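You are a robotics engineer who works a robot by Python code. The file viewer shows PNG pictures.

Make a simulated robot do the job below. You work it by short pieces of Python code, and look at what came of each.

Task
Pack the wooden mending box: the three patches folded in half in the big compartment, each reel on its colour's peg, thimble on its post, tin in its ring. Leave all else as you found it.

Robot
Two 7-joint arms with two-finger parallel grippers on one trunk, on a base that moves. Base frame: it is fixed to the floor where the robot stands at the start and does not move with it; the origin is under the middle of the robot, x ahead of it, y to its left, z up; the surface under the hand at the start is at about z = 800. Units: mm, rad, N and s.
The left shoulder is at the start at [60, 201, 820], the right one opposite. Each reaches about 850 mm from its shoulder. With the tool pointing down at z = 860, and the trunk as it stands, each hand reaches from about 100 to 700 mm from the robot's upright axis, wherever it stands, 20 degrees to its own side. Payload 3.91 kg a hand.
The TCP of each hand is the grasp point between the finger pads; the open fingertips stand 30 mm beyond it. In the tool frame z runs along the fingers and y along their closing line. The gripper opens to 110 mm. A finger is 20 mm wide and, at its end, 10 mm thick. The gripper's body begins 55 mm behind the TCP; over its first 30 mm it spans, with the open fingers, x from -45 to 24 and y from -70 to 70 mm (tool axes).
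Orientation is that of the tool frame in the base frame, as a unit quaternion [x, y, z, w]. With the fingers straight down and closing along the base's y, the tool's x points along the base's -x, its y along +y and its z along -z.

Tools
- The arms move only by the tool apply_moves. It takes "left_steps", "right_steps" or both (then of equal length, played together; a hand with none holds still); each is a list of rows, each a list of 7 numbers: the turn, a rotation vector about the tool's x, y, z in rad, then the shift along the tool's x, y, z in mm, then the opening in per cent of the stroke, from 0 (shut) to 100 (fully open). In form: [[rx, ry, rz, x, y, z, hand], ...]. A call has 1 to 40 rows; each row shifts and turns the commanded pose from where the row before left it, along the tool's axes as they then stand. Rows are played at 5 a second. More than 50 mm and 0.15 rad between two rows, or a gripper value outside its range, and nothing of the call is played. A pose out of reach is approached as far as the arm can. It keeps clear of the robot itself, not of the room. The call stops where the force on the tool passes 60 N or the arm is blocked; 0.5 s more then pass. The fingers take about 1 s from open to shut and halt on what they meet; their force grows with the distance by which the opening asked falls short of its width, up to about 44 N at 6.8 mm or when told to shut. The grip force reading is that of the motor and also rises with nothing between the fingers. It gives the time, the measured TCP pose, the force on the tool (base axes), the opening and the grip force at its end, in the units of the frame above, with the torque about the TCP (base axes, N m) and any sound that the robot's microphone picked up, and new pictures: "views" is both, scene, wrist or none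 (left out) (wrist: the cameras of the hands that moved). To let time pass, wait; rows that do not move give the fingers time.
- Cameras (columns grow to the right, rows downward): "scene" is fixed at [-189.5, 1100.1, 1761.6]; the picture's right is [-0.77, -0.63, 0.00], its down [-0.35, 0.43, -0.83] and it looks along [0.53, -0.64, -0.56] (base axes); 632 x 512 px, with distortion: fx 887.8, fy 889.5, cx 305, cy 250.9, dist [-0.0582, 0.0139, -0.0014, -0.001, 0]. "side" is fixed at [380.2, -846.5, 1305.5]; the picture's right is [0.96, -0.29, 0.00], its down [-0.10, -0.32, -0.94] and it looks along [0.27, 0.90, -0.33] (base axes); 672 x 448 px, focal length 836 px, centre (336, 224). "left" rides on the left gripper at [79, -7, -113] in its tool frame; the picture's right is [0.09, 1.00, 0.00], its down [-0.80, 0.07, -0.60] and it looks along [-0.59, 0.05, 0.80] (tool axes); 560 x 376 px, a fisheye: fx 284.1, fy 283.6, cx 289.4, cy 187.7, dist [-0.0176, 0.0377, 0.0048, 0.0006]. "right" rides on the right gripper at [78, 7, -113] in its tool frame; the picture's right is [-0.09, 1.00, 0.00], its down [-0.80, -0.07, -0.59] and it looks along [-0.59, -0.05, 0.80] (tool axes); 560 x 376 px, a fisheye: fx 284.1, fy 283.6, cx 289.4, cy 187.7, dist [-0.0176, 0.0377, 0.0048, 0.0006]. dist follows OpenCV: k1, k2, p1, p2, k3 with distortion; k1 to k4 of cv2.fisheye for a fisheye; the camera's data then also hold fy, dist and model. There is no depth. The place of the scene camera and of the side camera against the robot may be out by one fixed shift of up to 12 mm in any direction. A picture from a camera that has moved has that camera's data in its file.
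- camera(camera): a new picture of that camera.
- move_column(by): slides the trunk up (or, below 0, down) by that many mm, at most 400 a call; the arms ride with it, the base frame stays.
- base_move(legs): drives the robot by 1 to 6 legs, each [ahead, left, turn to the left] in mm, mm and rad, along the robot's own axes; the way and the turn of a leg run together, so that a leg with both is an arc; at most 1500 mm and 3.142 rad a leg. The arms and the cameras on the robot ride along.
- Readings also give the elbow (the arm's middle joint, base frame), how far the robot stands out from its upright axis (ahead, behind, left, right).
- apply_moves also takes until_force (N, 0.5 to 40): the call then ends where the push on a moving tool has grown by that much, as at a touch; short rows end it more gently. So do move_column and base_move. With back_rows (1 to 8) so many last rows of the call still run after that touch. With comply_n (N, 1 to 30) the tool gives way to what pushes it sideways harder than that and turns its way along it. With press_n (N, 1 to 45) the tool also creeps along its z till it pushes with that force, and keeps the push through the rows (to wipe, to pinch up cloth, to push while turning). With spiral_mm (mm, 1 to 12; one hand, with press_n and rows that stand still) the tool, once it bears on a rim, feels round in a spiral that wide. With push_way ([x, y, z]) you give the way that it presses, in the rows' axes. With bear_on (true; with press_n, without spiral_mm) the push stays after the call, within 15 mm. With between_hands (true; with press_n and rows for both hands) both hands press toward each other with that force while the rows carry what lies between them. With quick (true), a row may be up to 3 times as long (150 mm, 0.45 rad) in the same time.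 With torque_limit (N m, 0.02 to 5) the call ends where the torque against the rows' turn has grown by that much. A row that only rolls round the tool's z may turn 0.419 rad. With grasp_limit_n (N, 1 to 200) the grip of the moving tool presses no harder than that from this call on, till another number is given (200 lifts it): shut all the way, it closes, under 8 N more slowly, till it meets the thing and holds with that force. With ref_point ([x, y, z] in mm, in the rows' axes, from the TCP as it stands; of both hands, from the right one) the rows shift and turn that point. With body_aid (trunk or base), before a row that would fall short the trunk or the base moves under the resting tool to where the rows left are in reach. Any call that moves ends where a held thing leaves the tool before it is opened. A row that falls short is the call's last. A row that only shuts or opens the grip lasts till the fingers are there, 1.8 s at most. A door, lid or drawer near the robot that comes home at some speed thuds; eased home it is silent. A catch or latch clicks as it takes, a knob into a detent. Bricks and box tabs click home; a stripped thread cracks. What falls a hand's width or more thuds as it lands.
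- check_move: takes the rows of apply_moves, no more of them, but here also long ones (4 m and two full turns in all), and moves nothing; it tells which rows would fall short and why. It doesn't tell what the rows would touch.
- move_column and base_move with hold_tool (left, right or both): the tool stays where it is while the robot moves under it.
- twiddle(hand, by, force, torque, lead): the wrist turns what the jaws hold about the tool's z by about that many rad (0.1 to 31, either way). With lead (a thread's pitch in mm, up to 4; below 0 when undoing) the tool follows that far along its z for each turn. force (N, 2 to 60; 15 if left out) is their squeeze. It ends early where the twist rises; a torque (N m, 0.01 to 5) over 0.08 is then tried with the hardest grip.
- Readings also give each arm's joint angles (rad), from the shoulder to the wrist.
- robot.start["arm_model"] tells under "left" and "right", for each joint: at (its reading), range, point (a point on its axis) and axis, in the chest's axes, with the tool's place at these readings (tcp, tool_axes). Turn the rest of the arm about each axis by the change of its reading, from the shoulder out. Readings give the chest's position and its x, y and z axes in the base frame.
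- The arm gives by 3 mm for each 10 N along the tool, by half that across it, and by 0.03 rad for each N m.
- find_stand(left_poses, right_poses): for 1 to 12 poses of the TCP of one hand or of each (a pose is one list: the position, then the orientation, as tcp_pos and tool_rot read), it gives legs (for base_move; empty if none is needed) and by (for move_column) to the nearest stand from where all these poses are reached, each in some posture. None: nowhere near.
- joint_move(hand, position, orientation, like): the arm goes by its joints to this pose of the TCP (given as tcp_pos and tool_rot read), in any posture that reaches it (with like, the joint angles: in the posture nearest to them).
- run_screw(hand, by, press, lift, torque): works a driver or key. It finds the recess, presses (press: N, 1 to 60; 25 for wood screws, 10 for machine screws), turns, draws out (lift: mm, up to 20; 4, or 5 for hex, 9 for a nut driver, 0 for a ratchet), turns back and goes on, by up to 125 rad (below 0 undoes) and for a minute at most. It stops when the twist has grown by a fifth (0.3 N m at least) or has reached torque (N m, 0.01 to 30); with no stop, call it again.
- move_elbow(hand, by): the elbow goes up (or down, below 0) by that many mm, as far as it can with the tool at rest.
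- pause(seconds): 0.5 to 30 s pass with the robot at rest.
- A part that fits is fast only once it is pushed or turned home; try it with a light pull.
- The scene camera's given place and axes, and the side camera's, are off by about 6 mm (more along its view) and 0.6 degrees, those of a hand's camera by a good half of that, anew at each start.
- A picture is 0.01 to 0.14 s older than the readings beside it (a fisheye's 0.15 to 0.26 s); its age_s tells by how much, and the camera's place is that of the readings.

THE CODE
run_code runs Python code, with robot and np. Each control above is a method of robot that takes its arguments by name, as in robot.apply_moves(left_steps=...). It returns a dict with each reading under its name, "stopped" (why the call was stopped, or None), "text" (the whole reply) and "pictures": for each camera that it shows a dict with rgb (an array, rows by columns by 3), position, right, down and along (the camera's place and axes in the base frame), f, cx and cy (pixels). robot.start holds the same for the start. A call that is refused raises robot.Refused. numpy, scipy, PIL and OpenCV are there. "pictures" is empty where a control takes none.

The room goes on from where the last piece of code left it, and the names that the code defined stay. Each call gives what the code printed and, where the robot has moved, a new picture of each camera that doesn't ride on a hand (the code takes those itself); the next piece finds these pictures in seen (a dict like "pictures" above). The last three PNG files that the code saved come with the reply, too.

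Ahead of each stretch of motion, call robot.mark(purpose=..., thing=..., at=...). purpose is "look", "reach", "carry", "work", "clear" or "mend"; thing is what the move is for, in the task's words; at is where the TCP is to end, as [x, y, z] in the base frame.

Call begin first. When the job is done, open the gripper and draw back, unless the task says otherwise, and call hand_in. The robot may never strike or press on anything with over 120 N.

Request:
begin()

```text
The code runs in /workdir/runs/start0.
time: 0.0
left_tcp_pos: [407.9, 378.5, 977.0]
left_tool_rot: [-0.001, 1.0, 0.0, -0.001]
left_force: [0.0, 0.0, 0.0]
left_wrist_torque: [0.0, 0.0, 0.0]
left_gripper_width: 109.8
left_grip_force: 0.0
left_joint angles: [0.112, 0.129, -0.007, 1.227, -0.351, 1.73, -0.183]
left_elbow: [103.0, 321.0, 1133.0]
right_tcp_pos: [442.0, -50.5, 1026.2]
right_tool_rot: [-0.001, 1.0, 0.0, -0.001]
right_force: [0.0, 0.0, 0.0]
right_wrist_torque: [0.0, 0.0, 0.0]
right_gripper_width: 109.8
right_grip_force: 0.0
right_joint angles: [-0.48, 0.52, 0.3, 0.934, -0.426, 1.93, 0.653]
right_elbow: [209.0, -229.0, 1123.0]
trunk travel left (down, up): [-264.0, 326.0]
robot x, y, heading: [-0.8, -2.5, 0.004]
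stands out: [500.0, 290.0, 450.0, 310.0]
chest position: [1.3, 0.6, 820.1]
chest axes: [[1.0, 0.0, -0.0016], [0.0, 1.0, -0.0007], [0.0016, 0.0007, 1.0]]
at 0 s; pictures: scene, side
```

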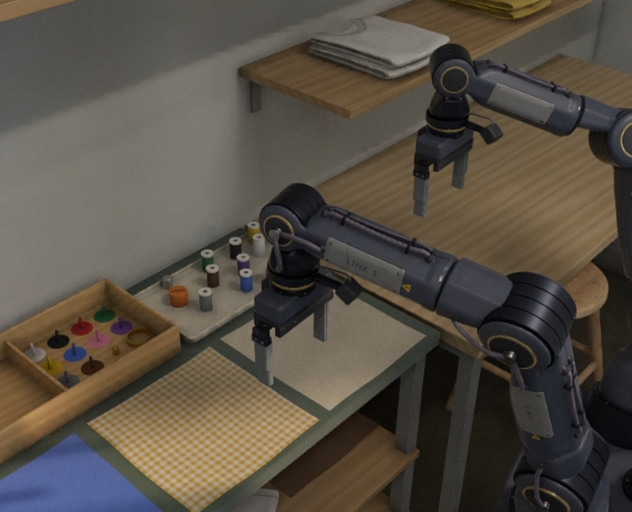

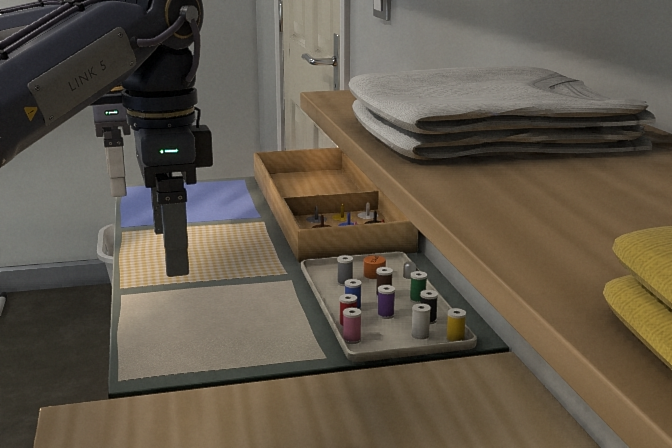

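```python
import numpy as np, cv2, os
from PIL import Image
print(robot.start.keys())
for k,v in robot.start.items():
    if k not in('pictures','text'): print(k,v)
P={}
for c in ['scene','side','left','right']:
    r=robot.camera(camera=c)
    p=r['pictures'][c]; P[c]=p
    print(c,{k:v for k,v in p.items() if k!='rgb'})
def save(im,name,s=1,box=None):
    if box is not None: im=im[box[1]:box[3],box[0]:box[2]]
    im=cv2.resize(im,None,fx=s,fy=s,interpolation=cv2.INTER_CUBIC)
    Image.fromarray(im).save(name)
save(P['left']['rgb'],'l.png',2)
save(P['right']['rgb'],'r.png',2)
save(P['scene']['rgb'],'s.png',3,(0,190,450,512))
```

```text
dict_keys(['stopped', 'text', 'time', 'left_tcp_pos', 'left_tool_rot', 'left_force', 'left_wrist_torque', 'left_gripper_width', 'left_grip_force', 'left_joint angles', 'left_elbow', 'right_tcp_pos', 'right_tool_rot', 'right_force', 'right_wrist_torque', 'right_gripper_width', 'right_grip_force', 'right_joint angles', 'right_elbow', 'trunk travel left (down, up)', 'robot x, y, heading', 'stands out', 'chest position', 'chest axes', 'pictures', 'arm_model'])
stopped None
time 0.0
left_tcp_pos [407.9, 378.5, 977.0]
left_tool_rot [-0.001, 1.0, 0.0, -0.001]
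left_force [0.0, 0.0, 0.0]
left_wrist_torque [0.0, 0.0, 0.0]
left_gripper_width 109.8
left_grip_force 0.0
left_joint angles [0.112, 0.129, -0.007, 1.227, -0.351, 1.73, -0.183]
left_elbow [103.0, 321.0, 1133.0]
right_tcp_pos [442.0, -50.5, 1026.2]
right_tool_rot [-0.001, 1.0, 0.0, -0.001]
right_force [0.0, 0.0, 0.0]
right_wrist_torque [0.0, 0.0, 0.0]
right_gripper_width 109.8
right_grip_force 0.0
right_joint angles [-0.48, 0.52, 0.3, 0.934, -0.426, 1.93, 0.653]
right_elbow [209.0, -229.0, 1123.0]
trunk travel left (down, up) [-264.0, 326.0]
robot x, y, heading [-0.8, -2.5, 0.004]
stands out [500.0, 290.0, 450.0, 310.0]
chest position [1.3, 0.6, 820.1]
chest axes [[1.0, 0.0, -0.0016], [0.0, 1.0, -0.0007], [0.0016, 0.0007, 1.0]]
arm_model {'left': {'at': [0.1124, 0.1295, -0.00716, 1.22766, -0.35151, 1.72997, -0.18413], 'range': [[-2.25147, 2.25147], [-1.46608, 2.05949], [-2.56563, 2.56563], [0.03491, 2.6529], [-2.86234, 2.86234], [-2.00713, 2.00713], [-3.00197, 3.00197]], 'point': [[58.9, 145.8, -150.8], [58.7, 200.8, 0.5], [71.5, 236.6, 94.5], [101.6, 320.1, 313.8], [198.4, 338.3, 329.9], [404.2, 376.8, 364.0], [404.4, 376.9, 294.0]], 'axis': [[-0.0015, 0.3422, 0.9396], [-0.1115, 0.9337, -0.3403], [-0.1269, -0.353, -0.927], [-0.1185, 0.9332, -0.3391], [-0.9701, -0.1817, -0.161], [-0.1842, 0.9829, 0.0008], [-0.0023, -0.0013, 1.0]], 'slides': [False, False, False, False, False, False, False], 'tcp': [404.7, 377.1, 159.0], 'tool_axes': [[-1.0, -0.0012, -0.0023], [-0.0012, 1.0, 0.0013], [0.0023, 0.0013, -1.0]]}, 'right': {'at': [-0.48066, 0.51941, 0.30037, 0.93445, -0.42586, 1.92999, 0.65258], 'range': [[-2.25147, 2.25147], [-1.46608, 2.05949], [-2.56563, 2.56563], [0.03491, 2.6529], [-2.86234, 2.86234], [-2.00713, 2.00713], [-3.00197, 3.00197]], 'point': [[58.9, -146.7, -151.0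], [58.7, -202.0, 0.2], [103.2, -210.4, 90.9], [207.0, -229.9, 302.6], [281.1, -173.1, 337.9], [438.6, -52.2, 412.7], [438.6, -52.1, 342.7]], 'axis': [[0.0015, 0.3436, -0.9391], [-0.4628, 0.8327, 0.3039], [0.4387, -0.0827, 0.8948], [-0.6701, 0.6334, 0.3871], [0.7423, 0.5696, 0.3529], [-0.609, 0.7932, 0.0006], [0.0007, 0.0013, -1.0]], 'slides': [False, False, False, False, False, False, False], 'tcp': [438.7, -51.9, 207.7], 'tool_axes': [[-1.0, -0.0021, -0.0007], [-0.0021, 1.0, 0.0013], [0.0007, 0.0013, -1.0]]}}
scene {'position': array([-189.5, 1100.1, 1761.6]), 'right': array([-0.7738, -0.6334,  0.    ]), 'down': array([-0.3541,  0.4326, -0.8291]), 'along': array([ 0.5252, -0.6416, -0.5591]), 'f': 887.8, 'cx': 305.0, 'cy': 250.9, 'fy': 889.5, 'dist': array([-0.0582,  0.0139, -0.0014, -0.001 ,  0.    ]), 'model': 'radial', 'age_s': 0.094}
side {'position': array([ 380.2, -846.5, 1305.5]), 'right': array([ 0.9572, -0.2896,  0.    ]), 'down': array([-0.0957, -0.3164, -0.9438]), 'along': array([ 0.2733,  0.9034, -0.3305]), 'f': 836.0, 'cx': 336.0, 'cy': 224.0, 'age_s': 0.114}
left {'position': array([ 328.5,  371.1, 1090.9]), 'right': array([-0.09  ,  0.9959,  0.0019]), 'down': array([0.8018, 0.0714, 0.5935]), 'along': array([ 0.5909,  0.0548, -0.805 ]), 'f': 284.1, 'cx': 289.4, 'cy': 187.7, 'fy': 283.6, 'dist': array([-0.0176,  0.0377,  0.0048,  0.0006]), 'model': 'fisheye', 'age_s': 0.233}
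right {'position': array([ 364.1,  -43.9, 1139.2]), 'right': array([0.0851, 0.9964, 0.0017]), 'down': array([ 0.8031, -0.0696,  0.5919]), 'along': array([ 0.5899, -0.049 , -0.806 ]), 'f': 284.1, 'cx': 289.4, 'cy': 187.7, 'fy': 283.6, 'dist': array([-0.0176,  0.0377,  0.0048,  0.0006]), 'model': 'fisheye', 'age_s': 0.186}
at 0 s; pictures: l.png, r.png, s.png
```

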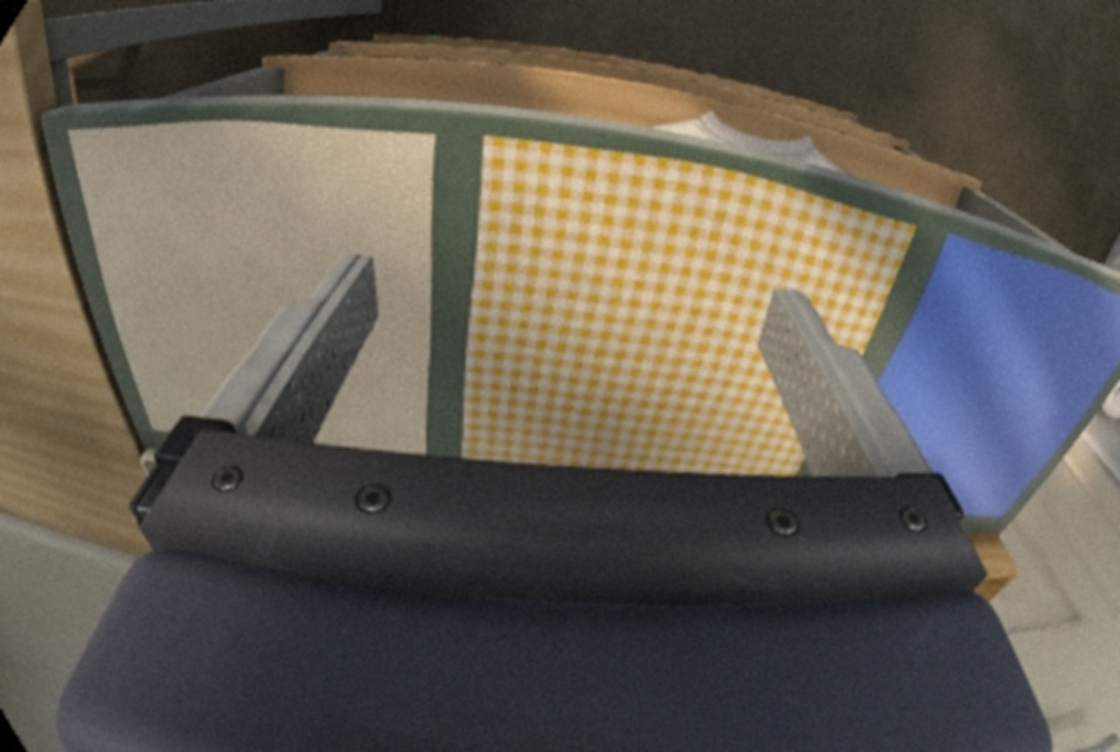

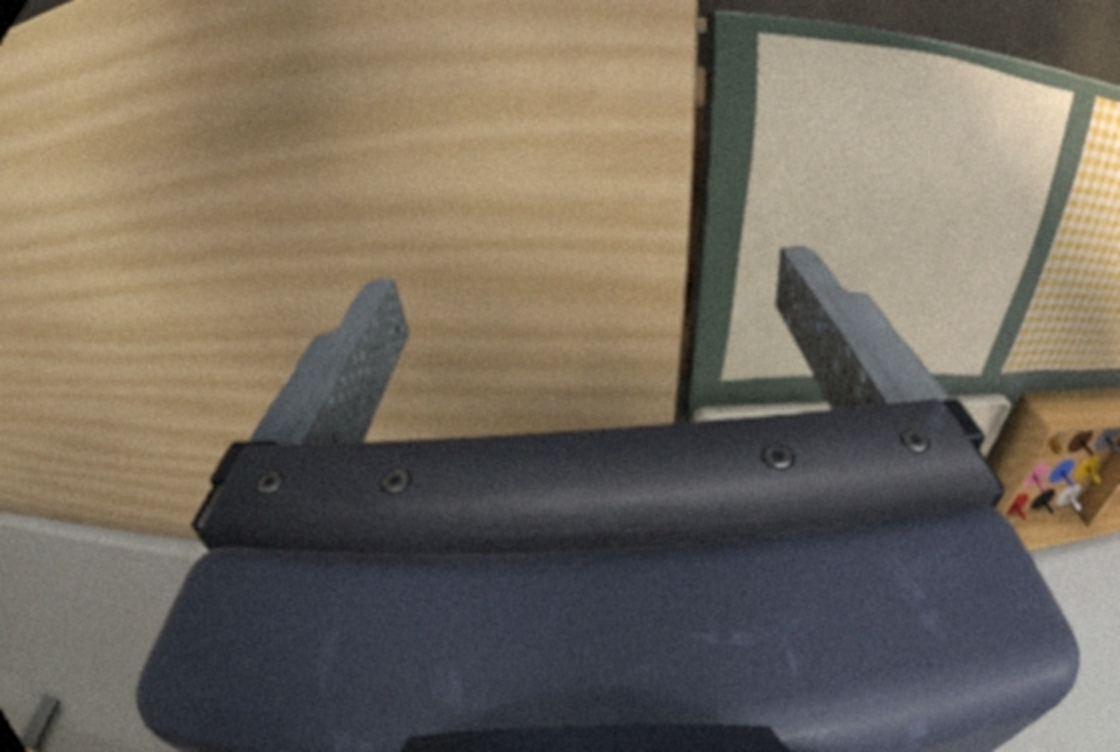

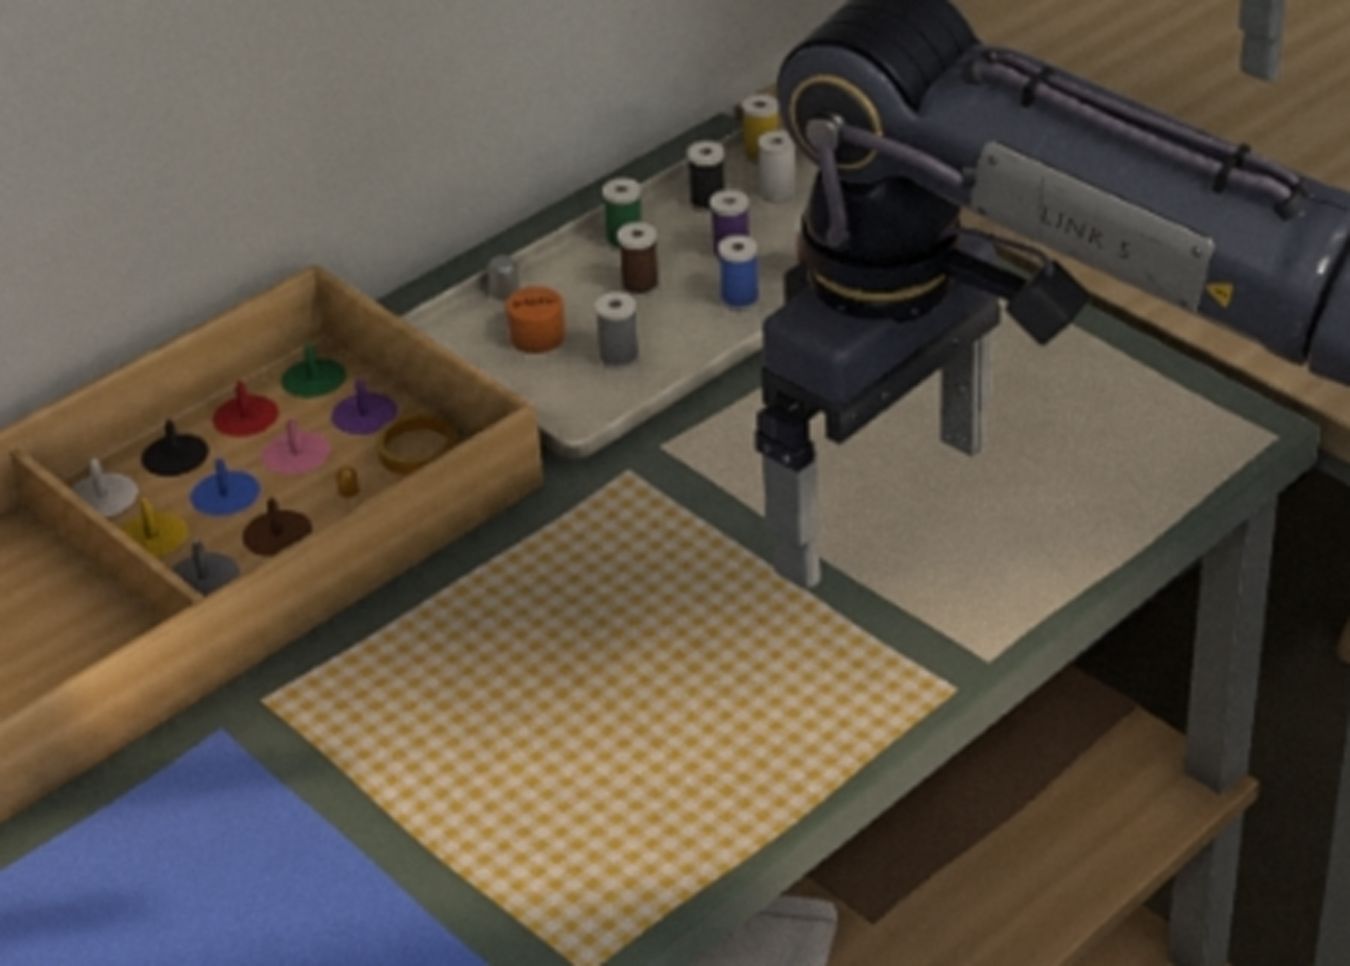

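```python
from scipy.spatial.transform import Rotation as Rot
from scipy.optimize import least_squares
import time
def snap(c,n=4):
    ps=[robot.camera(camera=c)['pictures'][c] for i in range(n)]
    p=dict(ps[-1]); p['rgb']=np.mean([q['rgb'].astype(float) for q in ps],0).round().astype(np.uint8)
    return p
def Rm(p): return np.array([p['right'],p['down'],p['along']],float)
def Kd(p): return np.array([[p['f'],0,p['cx']],[0,p.get('fy',p['f']),p['cy']],[0,0,1.]])
def ray(p,uv):
    uv=np.array(uv,float).reshape(-1,1,2); K=Kd(p)
    m=p.get('model')
    if m=='fisheye':
        x=(uv[:,0,0]-K[0,2])/K[0,0]; y=(uv[:,0,1]-K[1,2])/K[1,1]
        td=np.hypot(x,y); th=td.copy(); k=p['dist']
        for i in range(20):
            th=td/(1+k[0]*th**2+k[1]*th**4+k[2]*th**6+k[3]*th**8)
        s=np.sin(th)/np.maximum(td,1e-9)
        d=np.c_[x*s,y*s,np.cos(th)]
    else:
        n=cv2.undistortPoints(uv,K,np.array(p['dist'],float) if m else None).reshape(-1,2)
        d=np.c_[n,np.ones(len(n))]
    d=d@Rm(p); d/=np.linalg.norm(d,axis=1,keepdims=True)
    return d if len(d)>1 else d[0]
def proj(p,X):
    X=np.array(X,float).reshape(-1,3); c=(X-p['position'])@Rm(p).T; K=Kd(p); m=p.get('model')
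    if m=='fisheye':
        r=np.hypot(c[:,0],c[:,1]); th=np.arctan2(r,c[:,2]); k=p['dist']
        td=th*(1+k[0]*th**2+k[1]*th**4+k[2]*th**6+k[3]*th**8)
        uv=np.c_[K[0,0]*td*c[:,0]/np.maximum(r,1e-9)+K[0,2],K[1,1]*td*c[:,1]/np.maximum(r,1e-9)+K[1,2]]
    else:
        uv=cv2.projectPoints(c,np.zeros(3),np.zeros(3),K,np.array(p['dist'],float) if m else None)[0].reshape(-1,2)
    return uv if len(uv)>1 else uv[0]
def onz(p,uv,z):
    d=np.atleast_2d(ray(p,uv)); t=(z-p['position'][2])/d[:,2]
    X=p['position']+d*t[:,None]
    return X if len(X)>1 else X[0]
def tri(*obs):
    A=np.zeros((3,3));b=np.zeros(3)
    for p,uv in obs:
        d=ray(p,uv);M=np.eye(3)-np.outer(d,d);A+=M;b+=M@p['position']
    X=np.linalg.solve(A,b)
    return X,[float(np.linalg.norm(np.cross(X-p['position'],ray(p,uv)))) for p,uv in obs]
def zoom(p,name,box,s,grid=10,gain=1.0,pts=None):
    im=p['rgb'] if isinstance(p,dict) else p
    x0,y0,x1,y1=box
    im=np.clip(im[y0:y1,x0:x1].astype(float)*gain,0,255).astype(np.uint8)
    im=cv2.resize(im,None,fx=s,fy=s,interpolation=cv2.INTER_CUBIC).copy()
    if grid:
        for x in range((x0//grid+1)*grid,x1,grid):
            X=int((x-x0+.5)*s); cv2.line(im,(X,0),(X,8),(255,255,0),1)
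            if x%(2*grid)==0: cv2.putText(im,str(x),(X-12,20),0,.4,(255,255,0),1)
        for y in range((y0//grid+1)*grid,y1,grid):
            Y=int((y-y0+.5)*s); cv2.line(im,(0,Y),(8,Y),(255,255,0),1)
            if y%(2*grid)==0: cv2.putText(im,str(y),(10,Y+4),0,.4,(255,255,0),1)
    if pts is not None:
        for u,v in np.array(pts).reshape(-1,2):
            cv2.circle(im,(int((u-x0+.5)*s),int((v-y0+.5)*s)),2,(0,255,255),-1)
    Image.fromarray(im).save(name)
def ortho(p,name,xr,yr,z,s=2,gain=1.0,grid=50):
    # top view: picture up = +x, picture left = +y
    xs=np.arange(xr[1],xr[0],-1/s); ys=np.arange(yr[1],yr[0],-1/s)
    Y,X=np.meshgrid(ys,xs)
    uv=proj(p,np.c_[X.ravel(),Y.ravel(),np.full(X.size,z)]).reshape(X.shape+(2,)).astype(np.float32)
    im=cv2.remap(p['rgb'],uv[...,0],uv[...,1],cv2.INTER_CUBIC)
    im=np.clip(im*float(gain),0,255).astype(np.uint8); raw=im.copy()
    if grid:
        for x in range(int(xr[0]//grid+1)*grid,int(xr[1]),grid):
            r=int((xr[1]-x)*s); cv2.putText(im,str(x),(2,r+4),0,.4,(255,255,0),1)
            for y in range(int(yr[0]//grid+1)*grid,int(yr[1]),grid):
                c=int((yr[1]-y)*s); cv2.drawMarker(im,(c,r),(0,255,255),cv2.MARKER_CROSS,7,1)
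        for y in range(int(yr[0]//grid+1)*grid,int(yr[1]),grid):
            cv2.putText(im,str(y),(int((yr[1]-y)*s)-12,12),0,.4,(255,255,0),1)
    if name: Image.fromarray(im).save(name)
    return raw
P0={c:snap(c,8) for c in ['scene','side','left','right']}
zoom(P0['side'],'a.png',(280,190,500,370),6,gain=1.4)
zoom(P0['scene'],'b.png',(0,270,200,420),7,gain=1.4)
zoom(P0['scene'],'c.png',(120,205,290,350),7,gain=1.4)
```

```text
at 0 s; pictures: a.png, b.png, c.png
```

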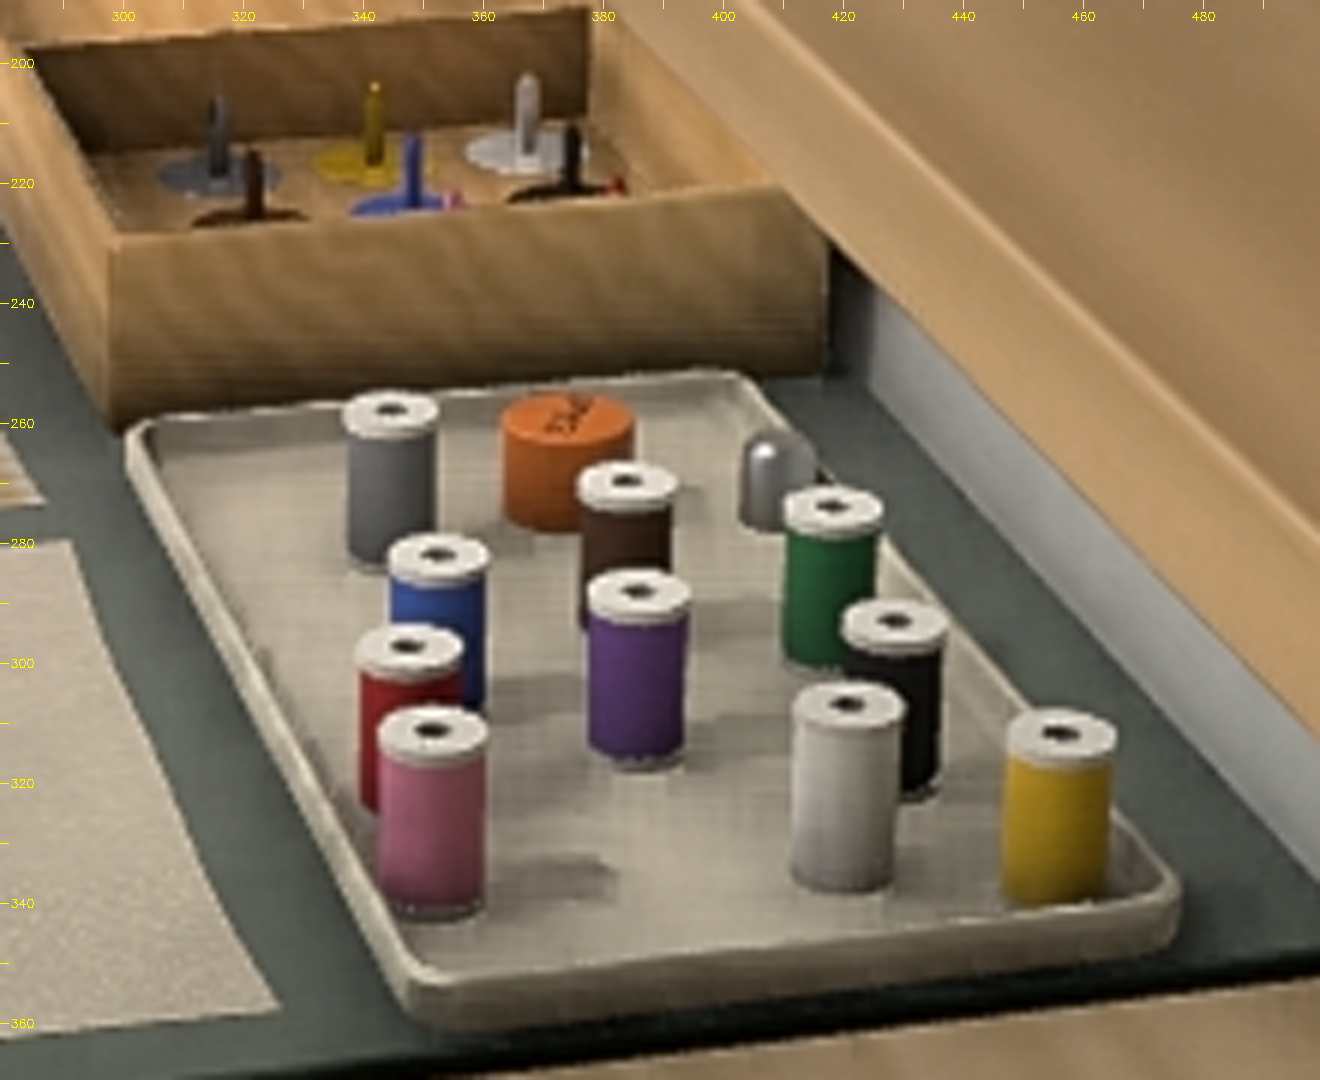

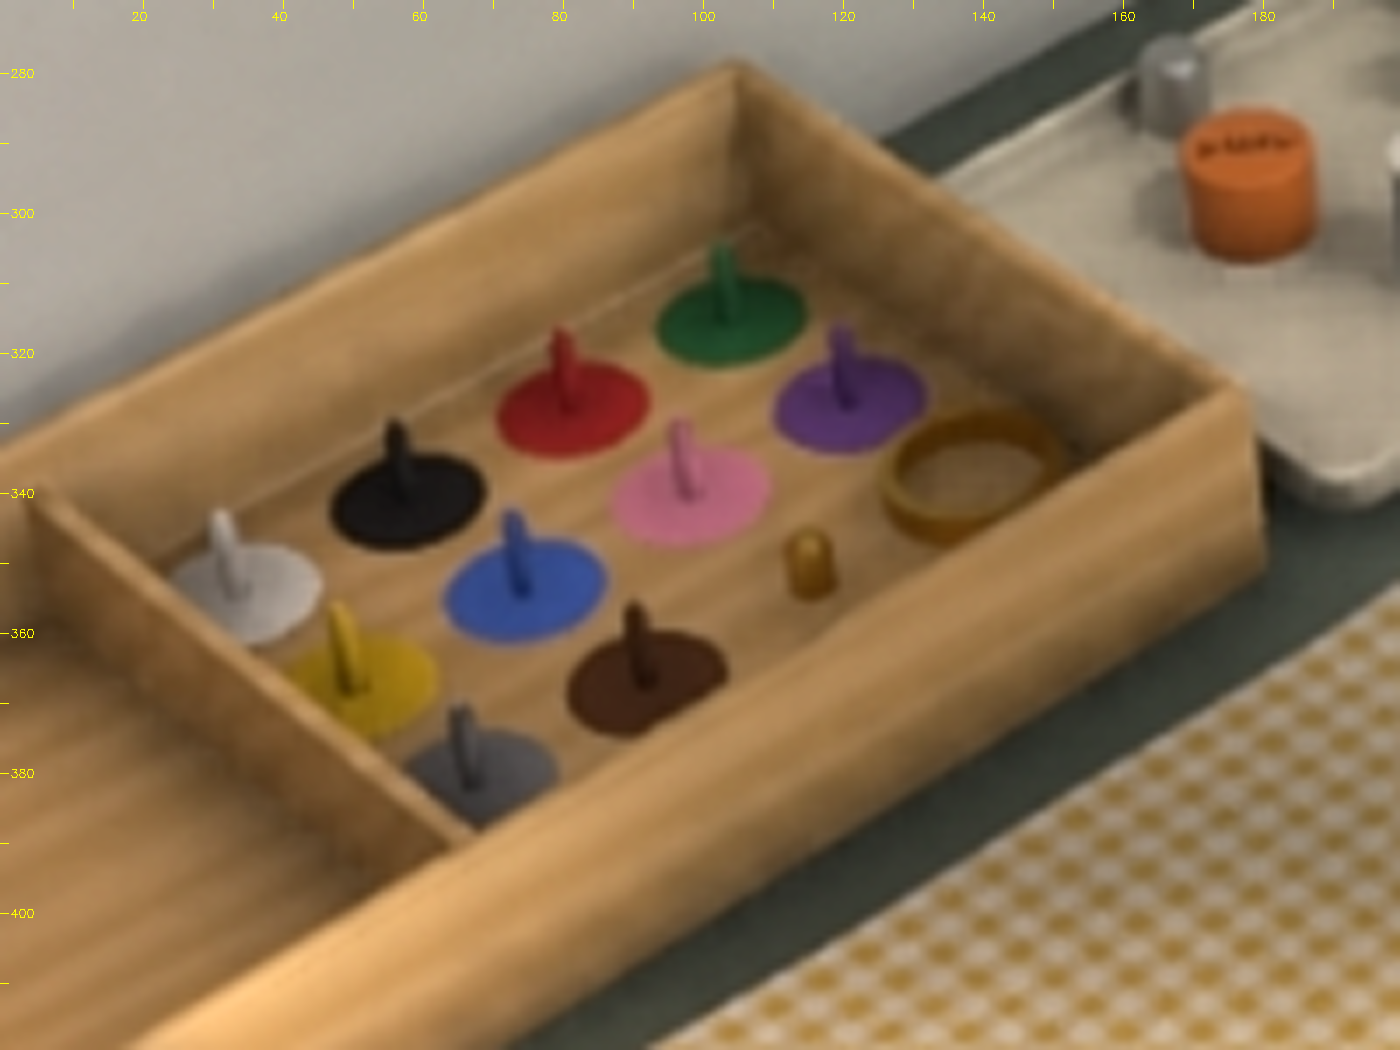

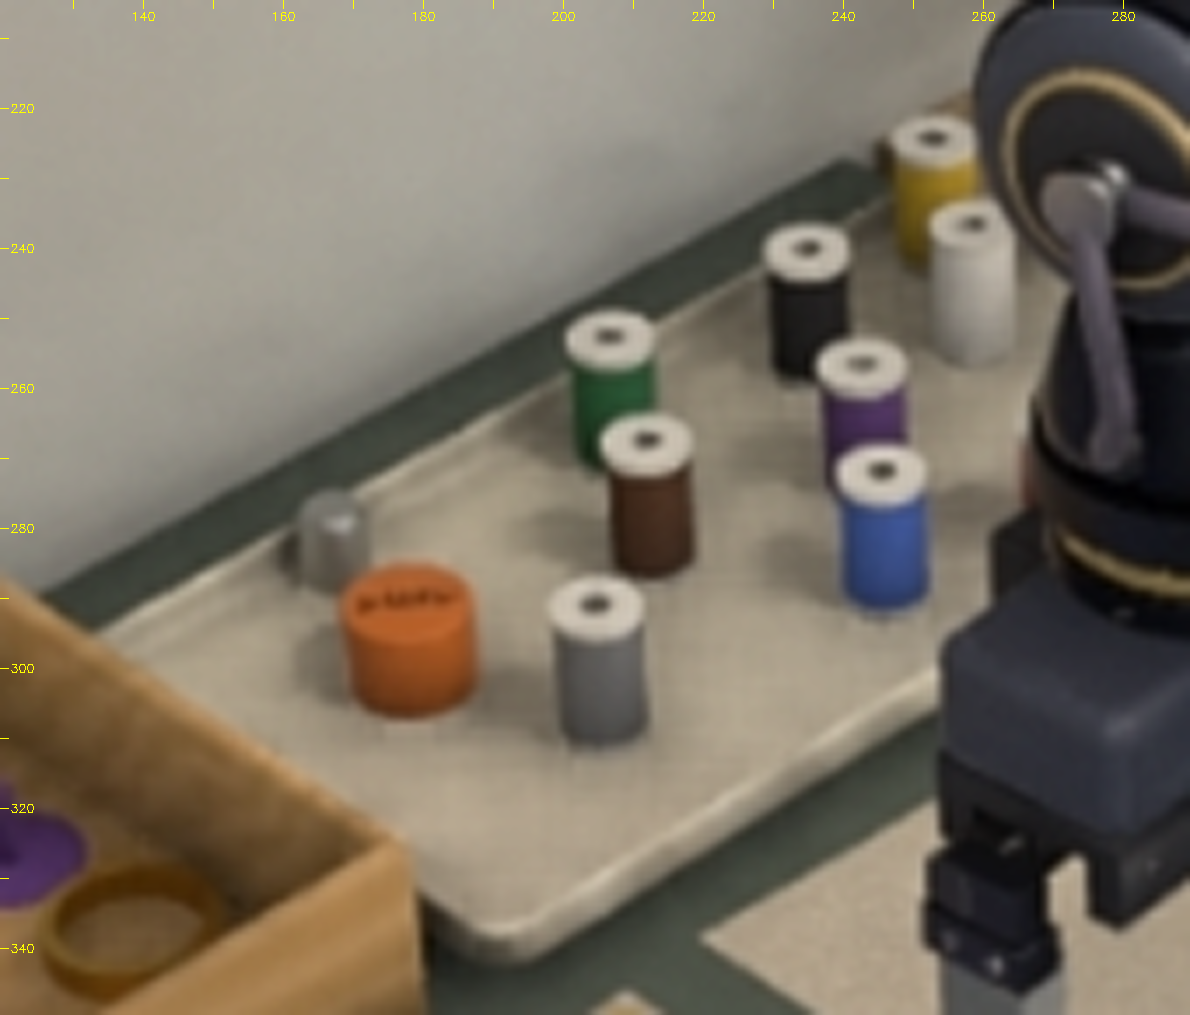

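```python
def zp(box,s,xy): return np.array([box[0]+xy[0]/s-.5,box[1]+xy[1]/s-.5])
A=lambda x,y: zp((280,190),6,(x,y)); B=lambda x,y: zp((0,270),7,(x,y)); C=lambda x,y: zp((120,205),7,(x,y))
side_top={'grey':A(391,410),'blue':A(439,554),'red':A(408,646),'pink':A(432,730),'brown':A(627,481),'purple':A(638,591),'green':A(833,506),'black':A(895,621),'white':A(848,704),'yellow':A(1061,733)}
scene_top={'grey':C(596,604),'blue':C(882,470),'brown':C(647,439),'purple':C(862,363),'green':C(610,336),'black':C(807,248),'white':C(974,223),'yellow':C(933,138)}
np.set_printoptions(precision=1,suppress=True,linewidth=160)
for k in scene_top:
    print(k,tri((P0['scene'],scene_top[k]),(P0['side'],side_top[k])))
side_peg={'grey':A(218,93),'yellow':A(374,82),'white':A(527,73),'brown':A(254,147),'blue':A(412,134),'black':A(572,123),'pink':A(453,190),'red':A(617,176)}
scene_peg={'grey':B(460,707),'yellow':B(339,603),'white':B(220,511),'brown':B(634,603),'blue':B(513,511),'black':B(395,421),'pink':B(681,420),'red':B(561,330),'green':B(722,245),'purple':B(840,326)}
for k in side_peg:
    print('peg',k,tri((P0['scene'],scene_peg[k]),(P0['side'],side_peg[k])))
print('box corner top',tri((P0['scene'],B(1243,385)),(P0['side'],A(108,240))))
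print('box corner bot',tri((P0['scene'],B(1266,565)),(P0['side'],A(106,432))))
print('beige corner',tri((P0['scene'],C(699,938)),(P0['side'],A(72,541))))
print('tin',tri((P0['scene'],C(407,602)),(P0['side'],A(568,417))))
print('thimble',tri((P0['scene'],C(334,505)),(P0['side'],A(778,438))))
ortho(P0['scene'],'a.png',(250,900),(0,1100),800,1.2,1.3)
ortho(P0['side'],'b.png',(250,900),(0,1100),800,1.2,1.3)
ortho(P0['left'],'c.png',(250,900),(0,1100),800,1.2,1.0)
```

```text
grey (array([726.6, 255.6, 847.2]), [0.6681701855428687, 0.6681701855429937])
blue (array([710.9, 168.1, 846.6]), [0.4892097256151569, 0.4892097256153039])
brown (array([767. , 196.1, 846.8]), [0.7594621865153817, 0.7594621865152694])
purple (array([747.9, 135.4, 846.3]), [0.4877677149325272, 0.4877677149324792])
green (array([808.3, 167.9, 846.4]), [1.0203669104634325, 1.0203669104635014])
black (array([797.3, 103.7, 845.8]), [0.7723087109745612, 0.7723087109746656])
white (array([770.7,  66.2, 845.8]), [0.6678634007799993, 0.6678634007801347])
yellow (array([809. ,  40.5, 845.1]), [0.819612002583925, 0.8196120025838859])
peg grey (array([758.4, 534. , 838.9]), [2.2154618867643574, 2.2154618867640163])
peg yellow (array([806.5, 530. , 839.6]), [1.641594372650722, 1.6415943726508646])
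peg white (array([854.6, 527.3, 839. ]), [1.3499498167767658, 1.349949816776491])
peg brown (array([756.3, 486. , 838. ]), [1.6400398041994078, 1.6400398041996658])
peg blue (array([803.5, 483. , 838.2]), [1.8027034830403823, 1.8027034830403297])
peg black (array([852. , 479.6, 837.9]), [1.9145142124243753, 1.914514212424296])
peg pink (array([800.7, 435.5, 836.9]), [1.7319989730227539, 1.7319989730229248])
peg red (array([849.2, 432.1, 837.5]), [1.6311888491726043, 1.6311888491726259])
box corner top (array([682.2, 362. , 860.6]), [0.021247305808074424, 0.0212473058082618])
box corner bot (array([680.9, 361.7, 806.6]), [0.2402184321139708, 0.24021843211376712])
beige corner (array([654.9, 296.7, 804.4]), [0.39025387836023295, 0.390253878360229])
tin (array([778.6, 271.7, 833. ]), [0.9852374553419537, 0.9852374553418785])
thimble (array([827.7, 251. , 829.3]), [1.1782210020007673, 1.1782210020008104])
at 0 s; pictures: a.png, b.png, c.png
```

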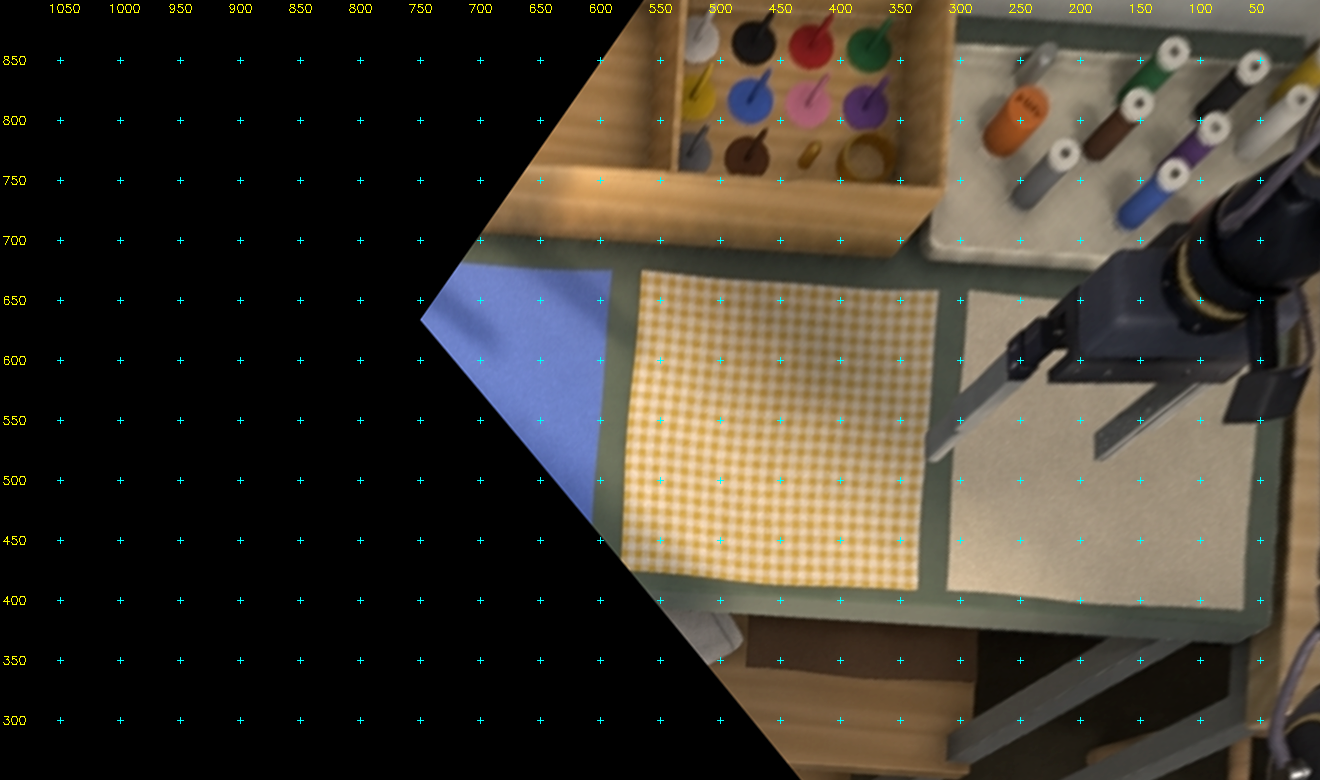

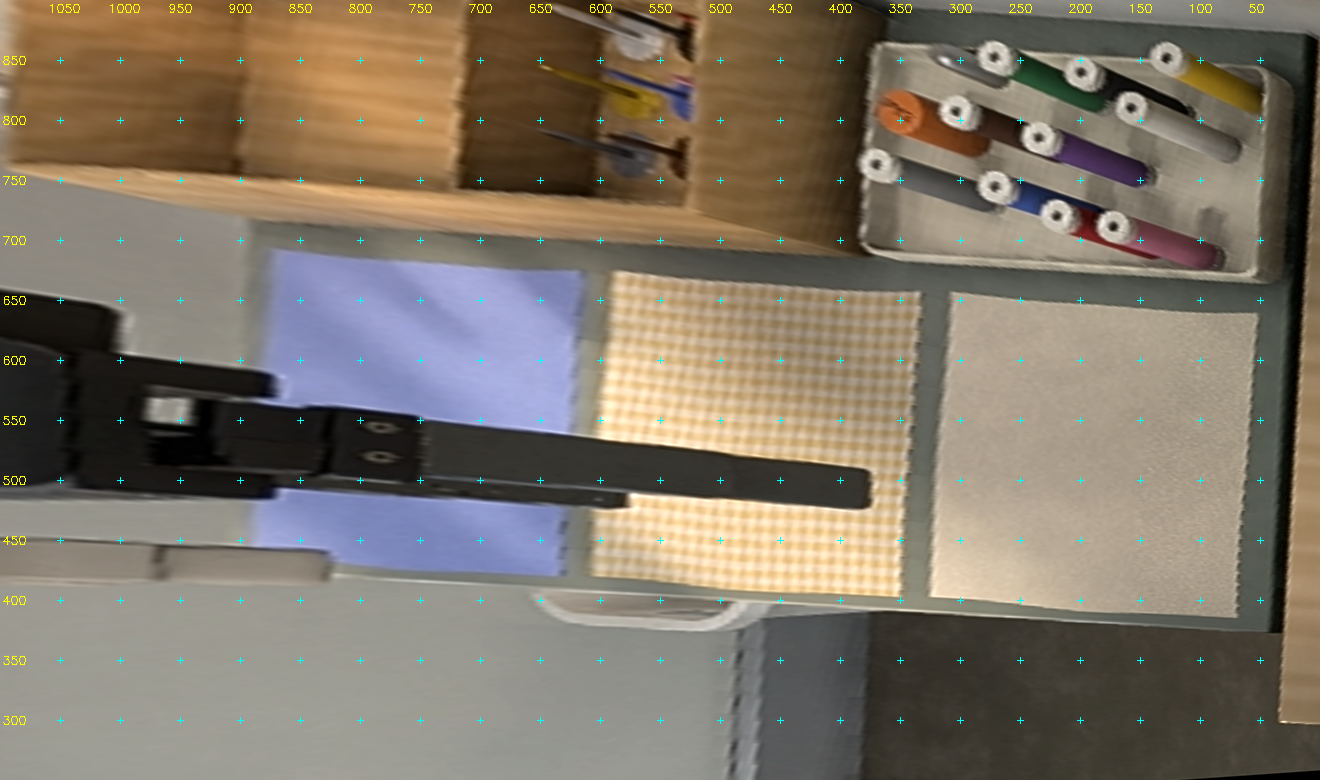

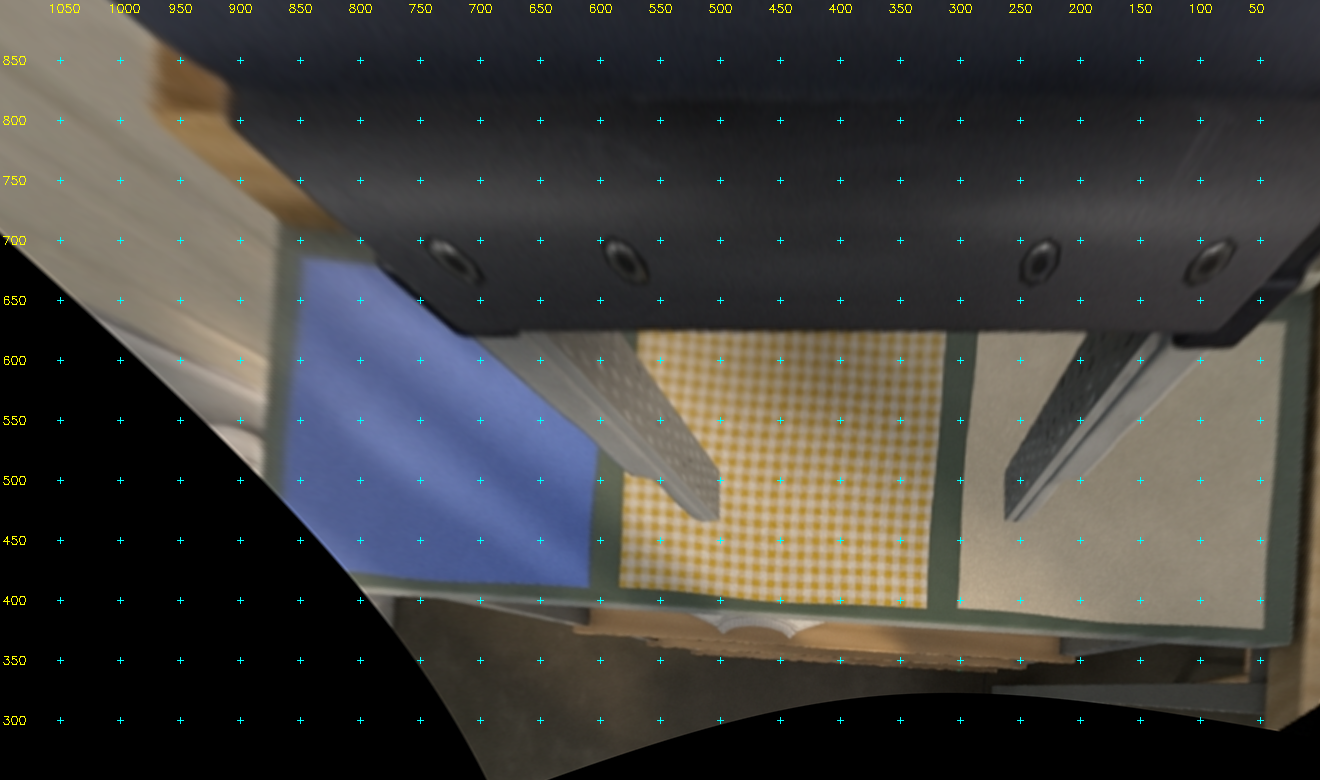

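```python
zoom(P0['scene'],'a.png',(200,280,632,512),3,grid=20,gain=2.0)
zoom(P0['side'],'b.png',(60,60,440,300),3.5,grid=20,gain=1.3)
zoom(P0['left'],'c.png',(0,0,560,200),2.5,grid=20,gain=1.6)
```

```text
at 0 s; pictures: a.png, b.png, c.png
```

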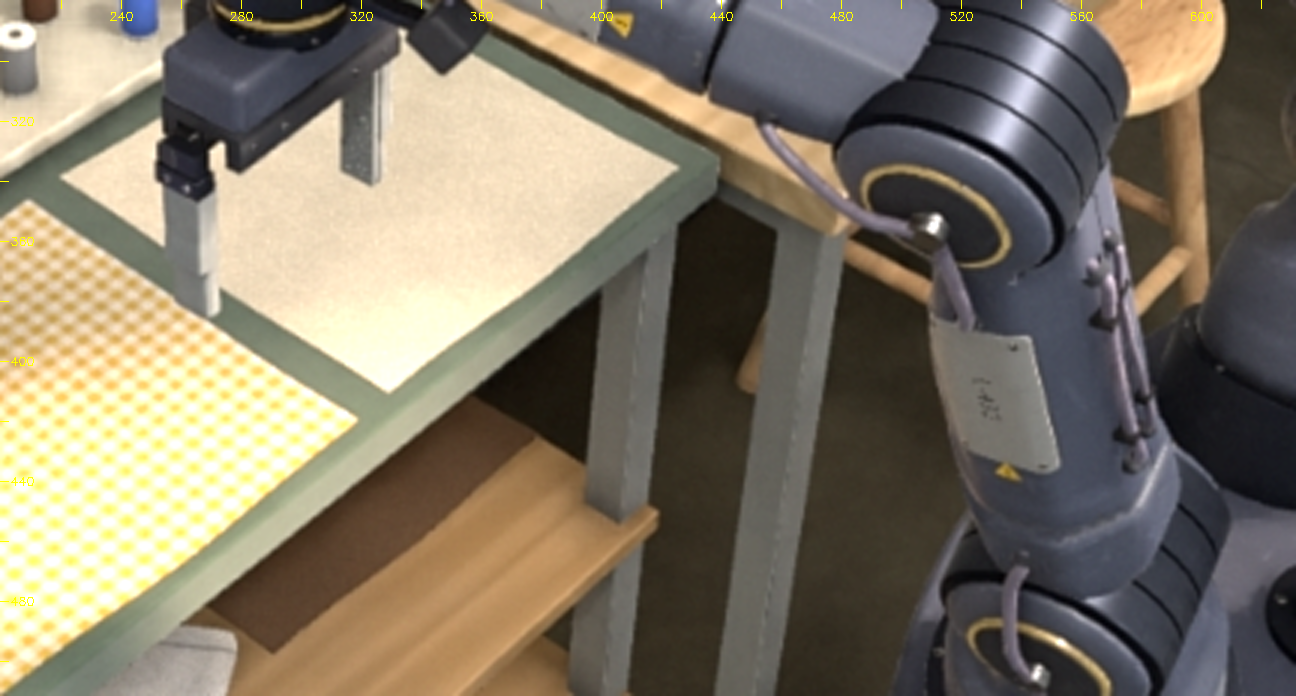

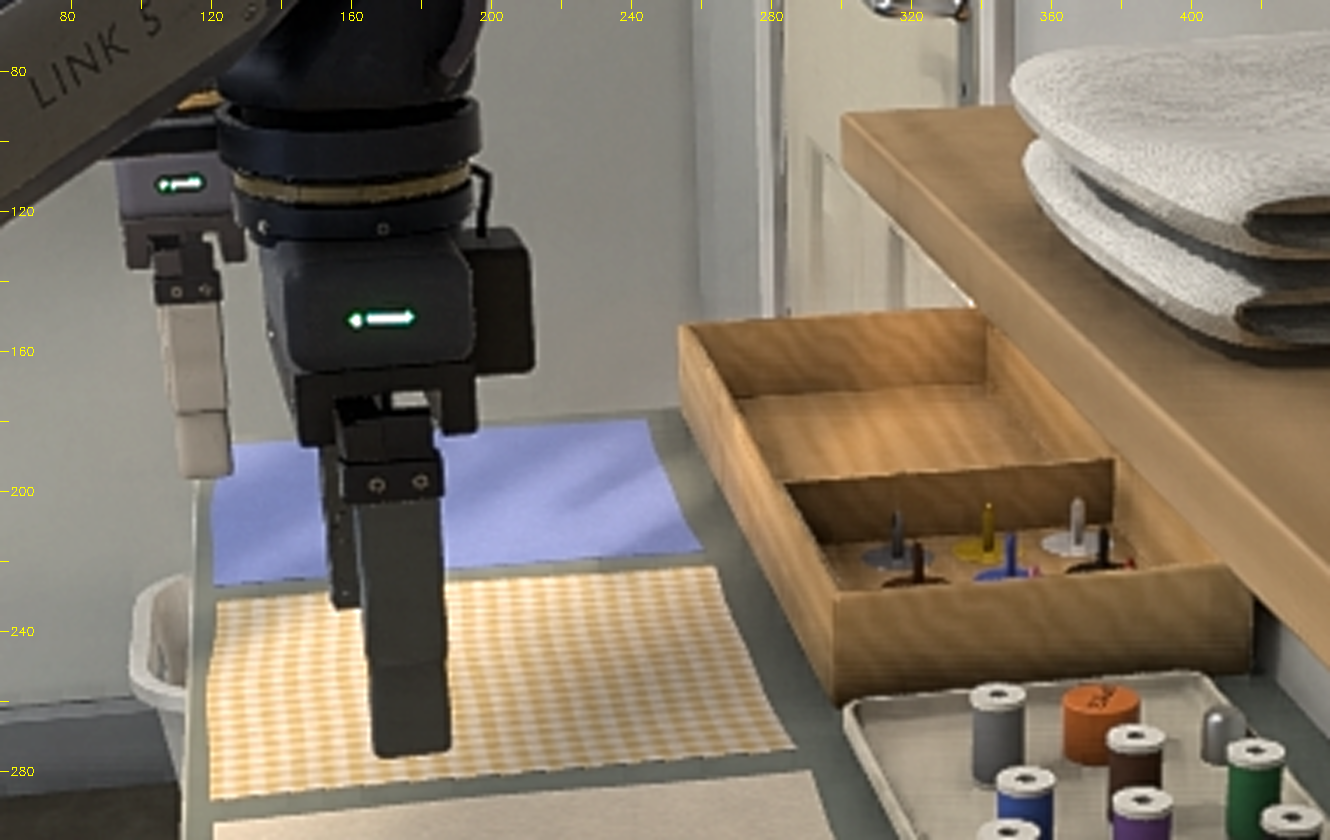

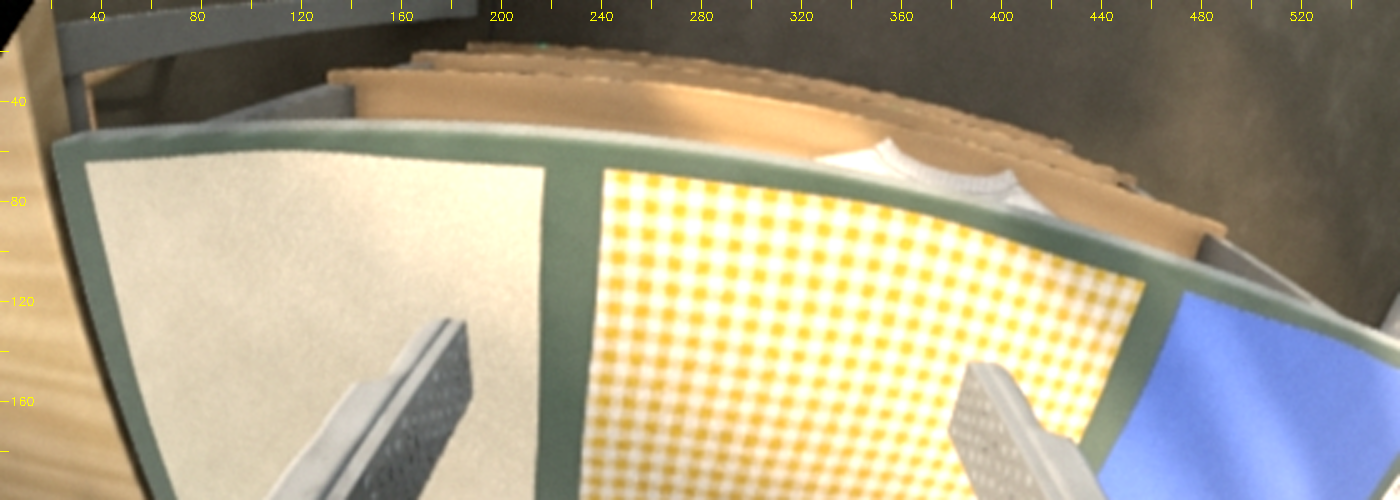

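```python
A2=lambda x,y: zp((200,280),3,(x,y)); B2=lambda x,y: zp((60,60),3.5,(x,y)); C2=lambda x,y: zp((0,0),2.5,(x,y))
print('shelf corner top',tri((P0['scene'],(351,112)),(P0['side'],B2(843,116))))
print('shelf wall corner',onz(P0['scene'],(240,68),1140))
print('low shelf corner',tri((P0['scene'],A2(657,512)),(P0['left'],C2(328,74))))
print('table corner',tri((P0['scene'],A2(718,162)),(P0['left'],C2(54,146))))
print('beige corner',tri((P0['scene'],A2(680,168)),(P0['left'],C2(86,163))))
print('beige corner2',tri((P0['scene'],A2(388,392)),(P0['left'],C2(545,168))))
print('yel corner',tri((P0['scene'],A2(357,420)),(P0['left'],C2(604,169))))
for n,q in dict(fl=(680,326),bl=(988,308),fr=(835,594),br=(1252,566),df=(785,484),db=(1113,459)).items():
    print(n,onz(P0['side'],B2(*q),860.5), onz(P0['side'],B2(*q),850))
print('box back right',onz(P0['scene'],B(736,60),860.5),'div back',onz(P0['scene'],B(35,485),850))
print('table back',onz(P0['scene'],C(845,158),803),onz(P0['scene'],C(50,595),803))
def quat(yaw=0,tilt=0):
    R0=Rot.from_quat([0,1,0,0])
    return (Rot.from_euler('z',yaw,degrees=True)*Rot.from_euler('y',-tilt,degrees=True)*R0)
print(quat(0,30).as_matrix().round(2))
for t in (0,20,35):
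  for X in ([855,527,860],[700,527,860],[1000,527,900]):
    try:
        r=robot.find_stand(left_poses=[X+list(quat(0,t).as_quat())]); print(t,X,r['text'][:300])
    except Exception as e: print(e)
```

```text
shelf corner top (array([ 599.8,   19.3, 1139.1]), [3.810458152791358, 3.8104581527913575])
shelf wall corner [ 858.7    4.8 1140. ]
low shelf corner (array([371.5,  69. , 545.3]), [9.896533220671298, 9.896533220671461])
table corner (array([358.9,  79.2, 837.1]), [5.58062384152777, 5.580623841527755])
beige corner (array([368.4, 103.1, 842.4]), [5.109046793705996, 5.10904679370593])
beige corner2 (array([400.3, 308.1, 802.1]), [8.782293123745324, 8.78229312374518])
yel corner (array([401.1, 332.2, 799.4]), [8.998192460864733, 8.998192460864738])
fl [713.7 860.7 860.5] [721.6 901.  850. ]
bl [906.4 849.3 860.5] [918.8 889.3 850. ]
fr [683.5 363.4 860.5] [690.7 391.9 850. ]
br [878.6 344.8 860.5] [890.3 372.9 850. ]
df [700.4 530.9 860.5] [708.  563.4 850. ]
db [873.5 523.6 860.5] [885.2 556.  850. ]
box back right [873.2 352.4 860.5] div back [880.9 556.4 850. ]
table back [866.   16.4 803. ] [882.4 302.5 803. ]
[[-0.9  0.   0.5]
 [ 0.   1.   0. ]
 [-0.5  0.  -0.9]]
0 [855, 527, 860] legs: [[75.0, 450.0, 0.0], [0.0, 0.0, -1.047]]
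by: 200.0
0 [700, 527, 860] legs: [[75.0, 225.0, 0.0], [0.0, 0.0, -0.524]]
by: 100.0
0 [1000, 527, 900] legs: None
by: None
20 [855, 527, 860] legs: [[75.0, 375.0, 0.0], [0.0, 0.0, -1.047]]
by: 200.0
20 [700, 527, 860] legs: [[75.0, 225.0, 0.0]]
by: 100.0
20 [1000, 527, 900] legs: None
by: None
35 [855, 527, 860] legs: [[75.0, 300.0, 0.0], [0.0, 0.0, -0.524]]
by: 200.0
35 [700, 527, 860] legs: [[75.0, 225.0, 0.0]]
by: 0.0
35 [1000, 527, 900] legs: None
by: None
at 0 s; pictures: scene, side
```

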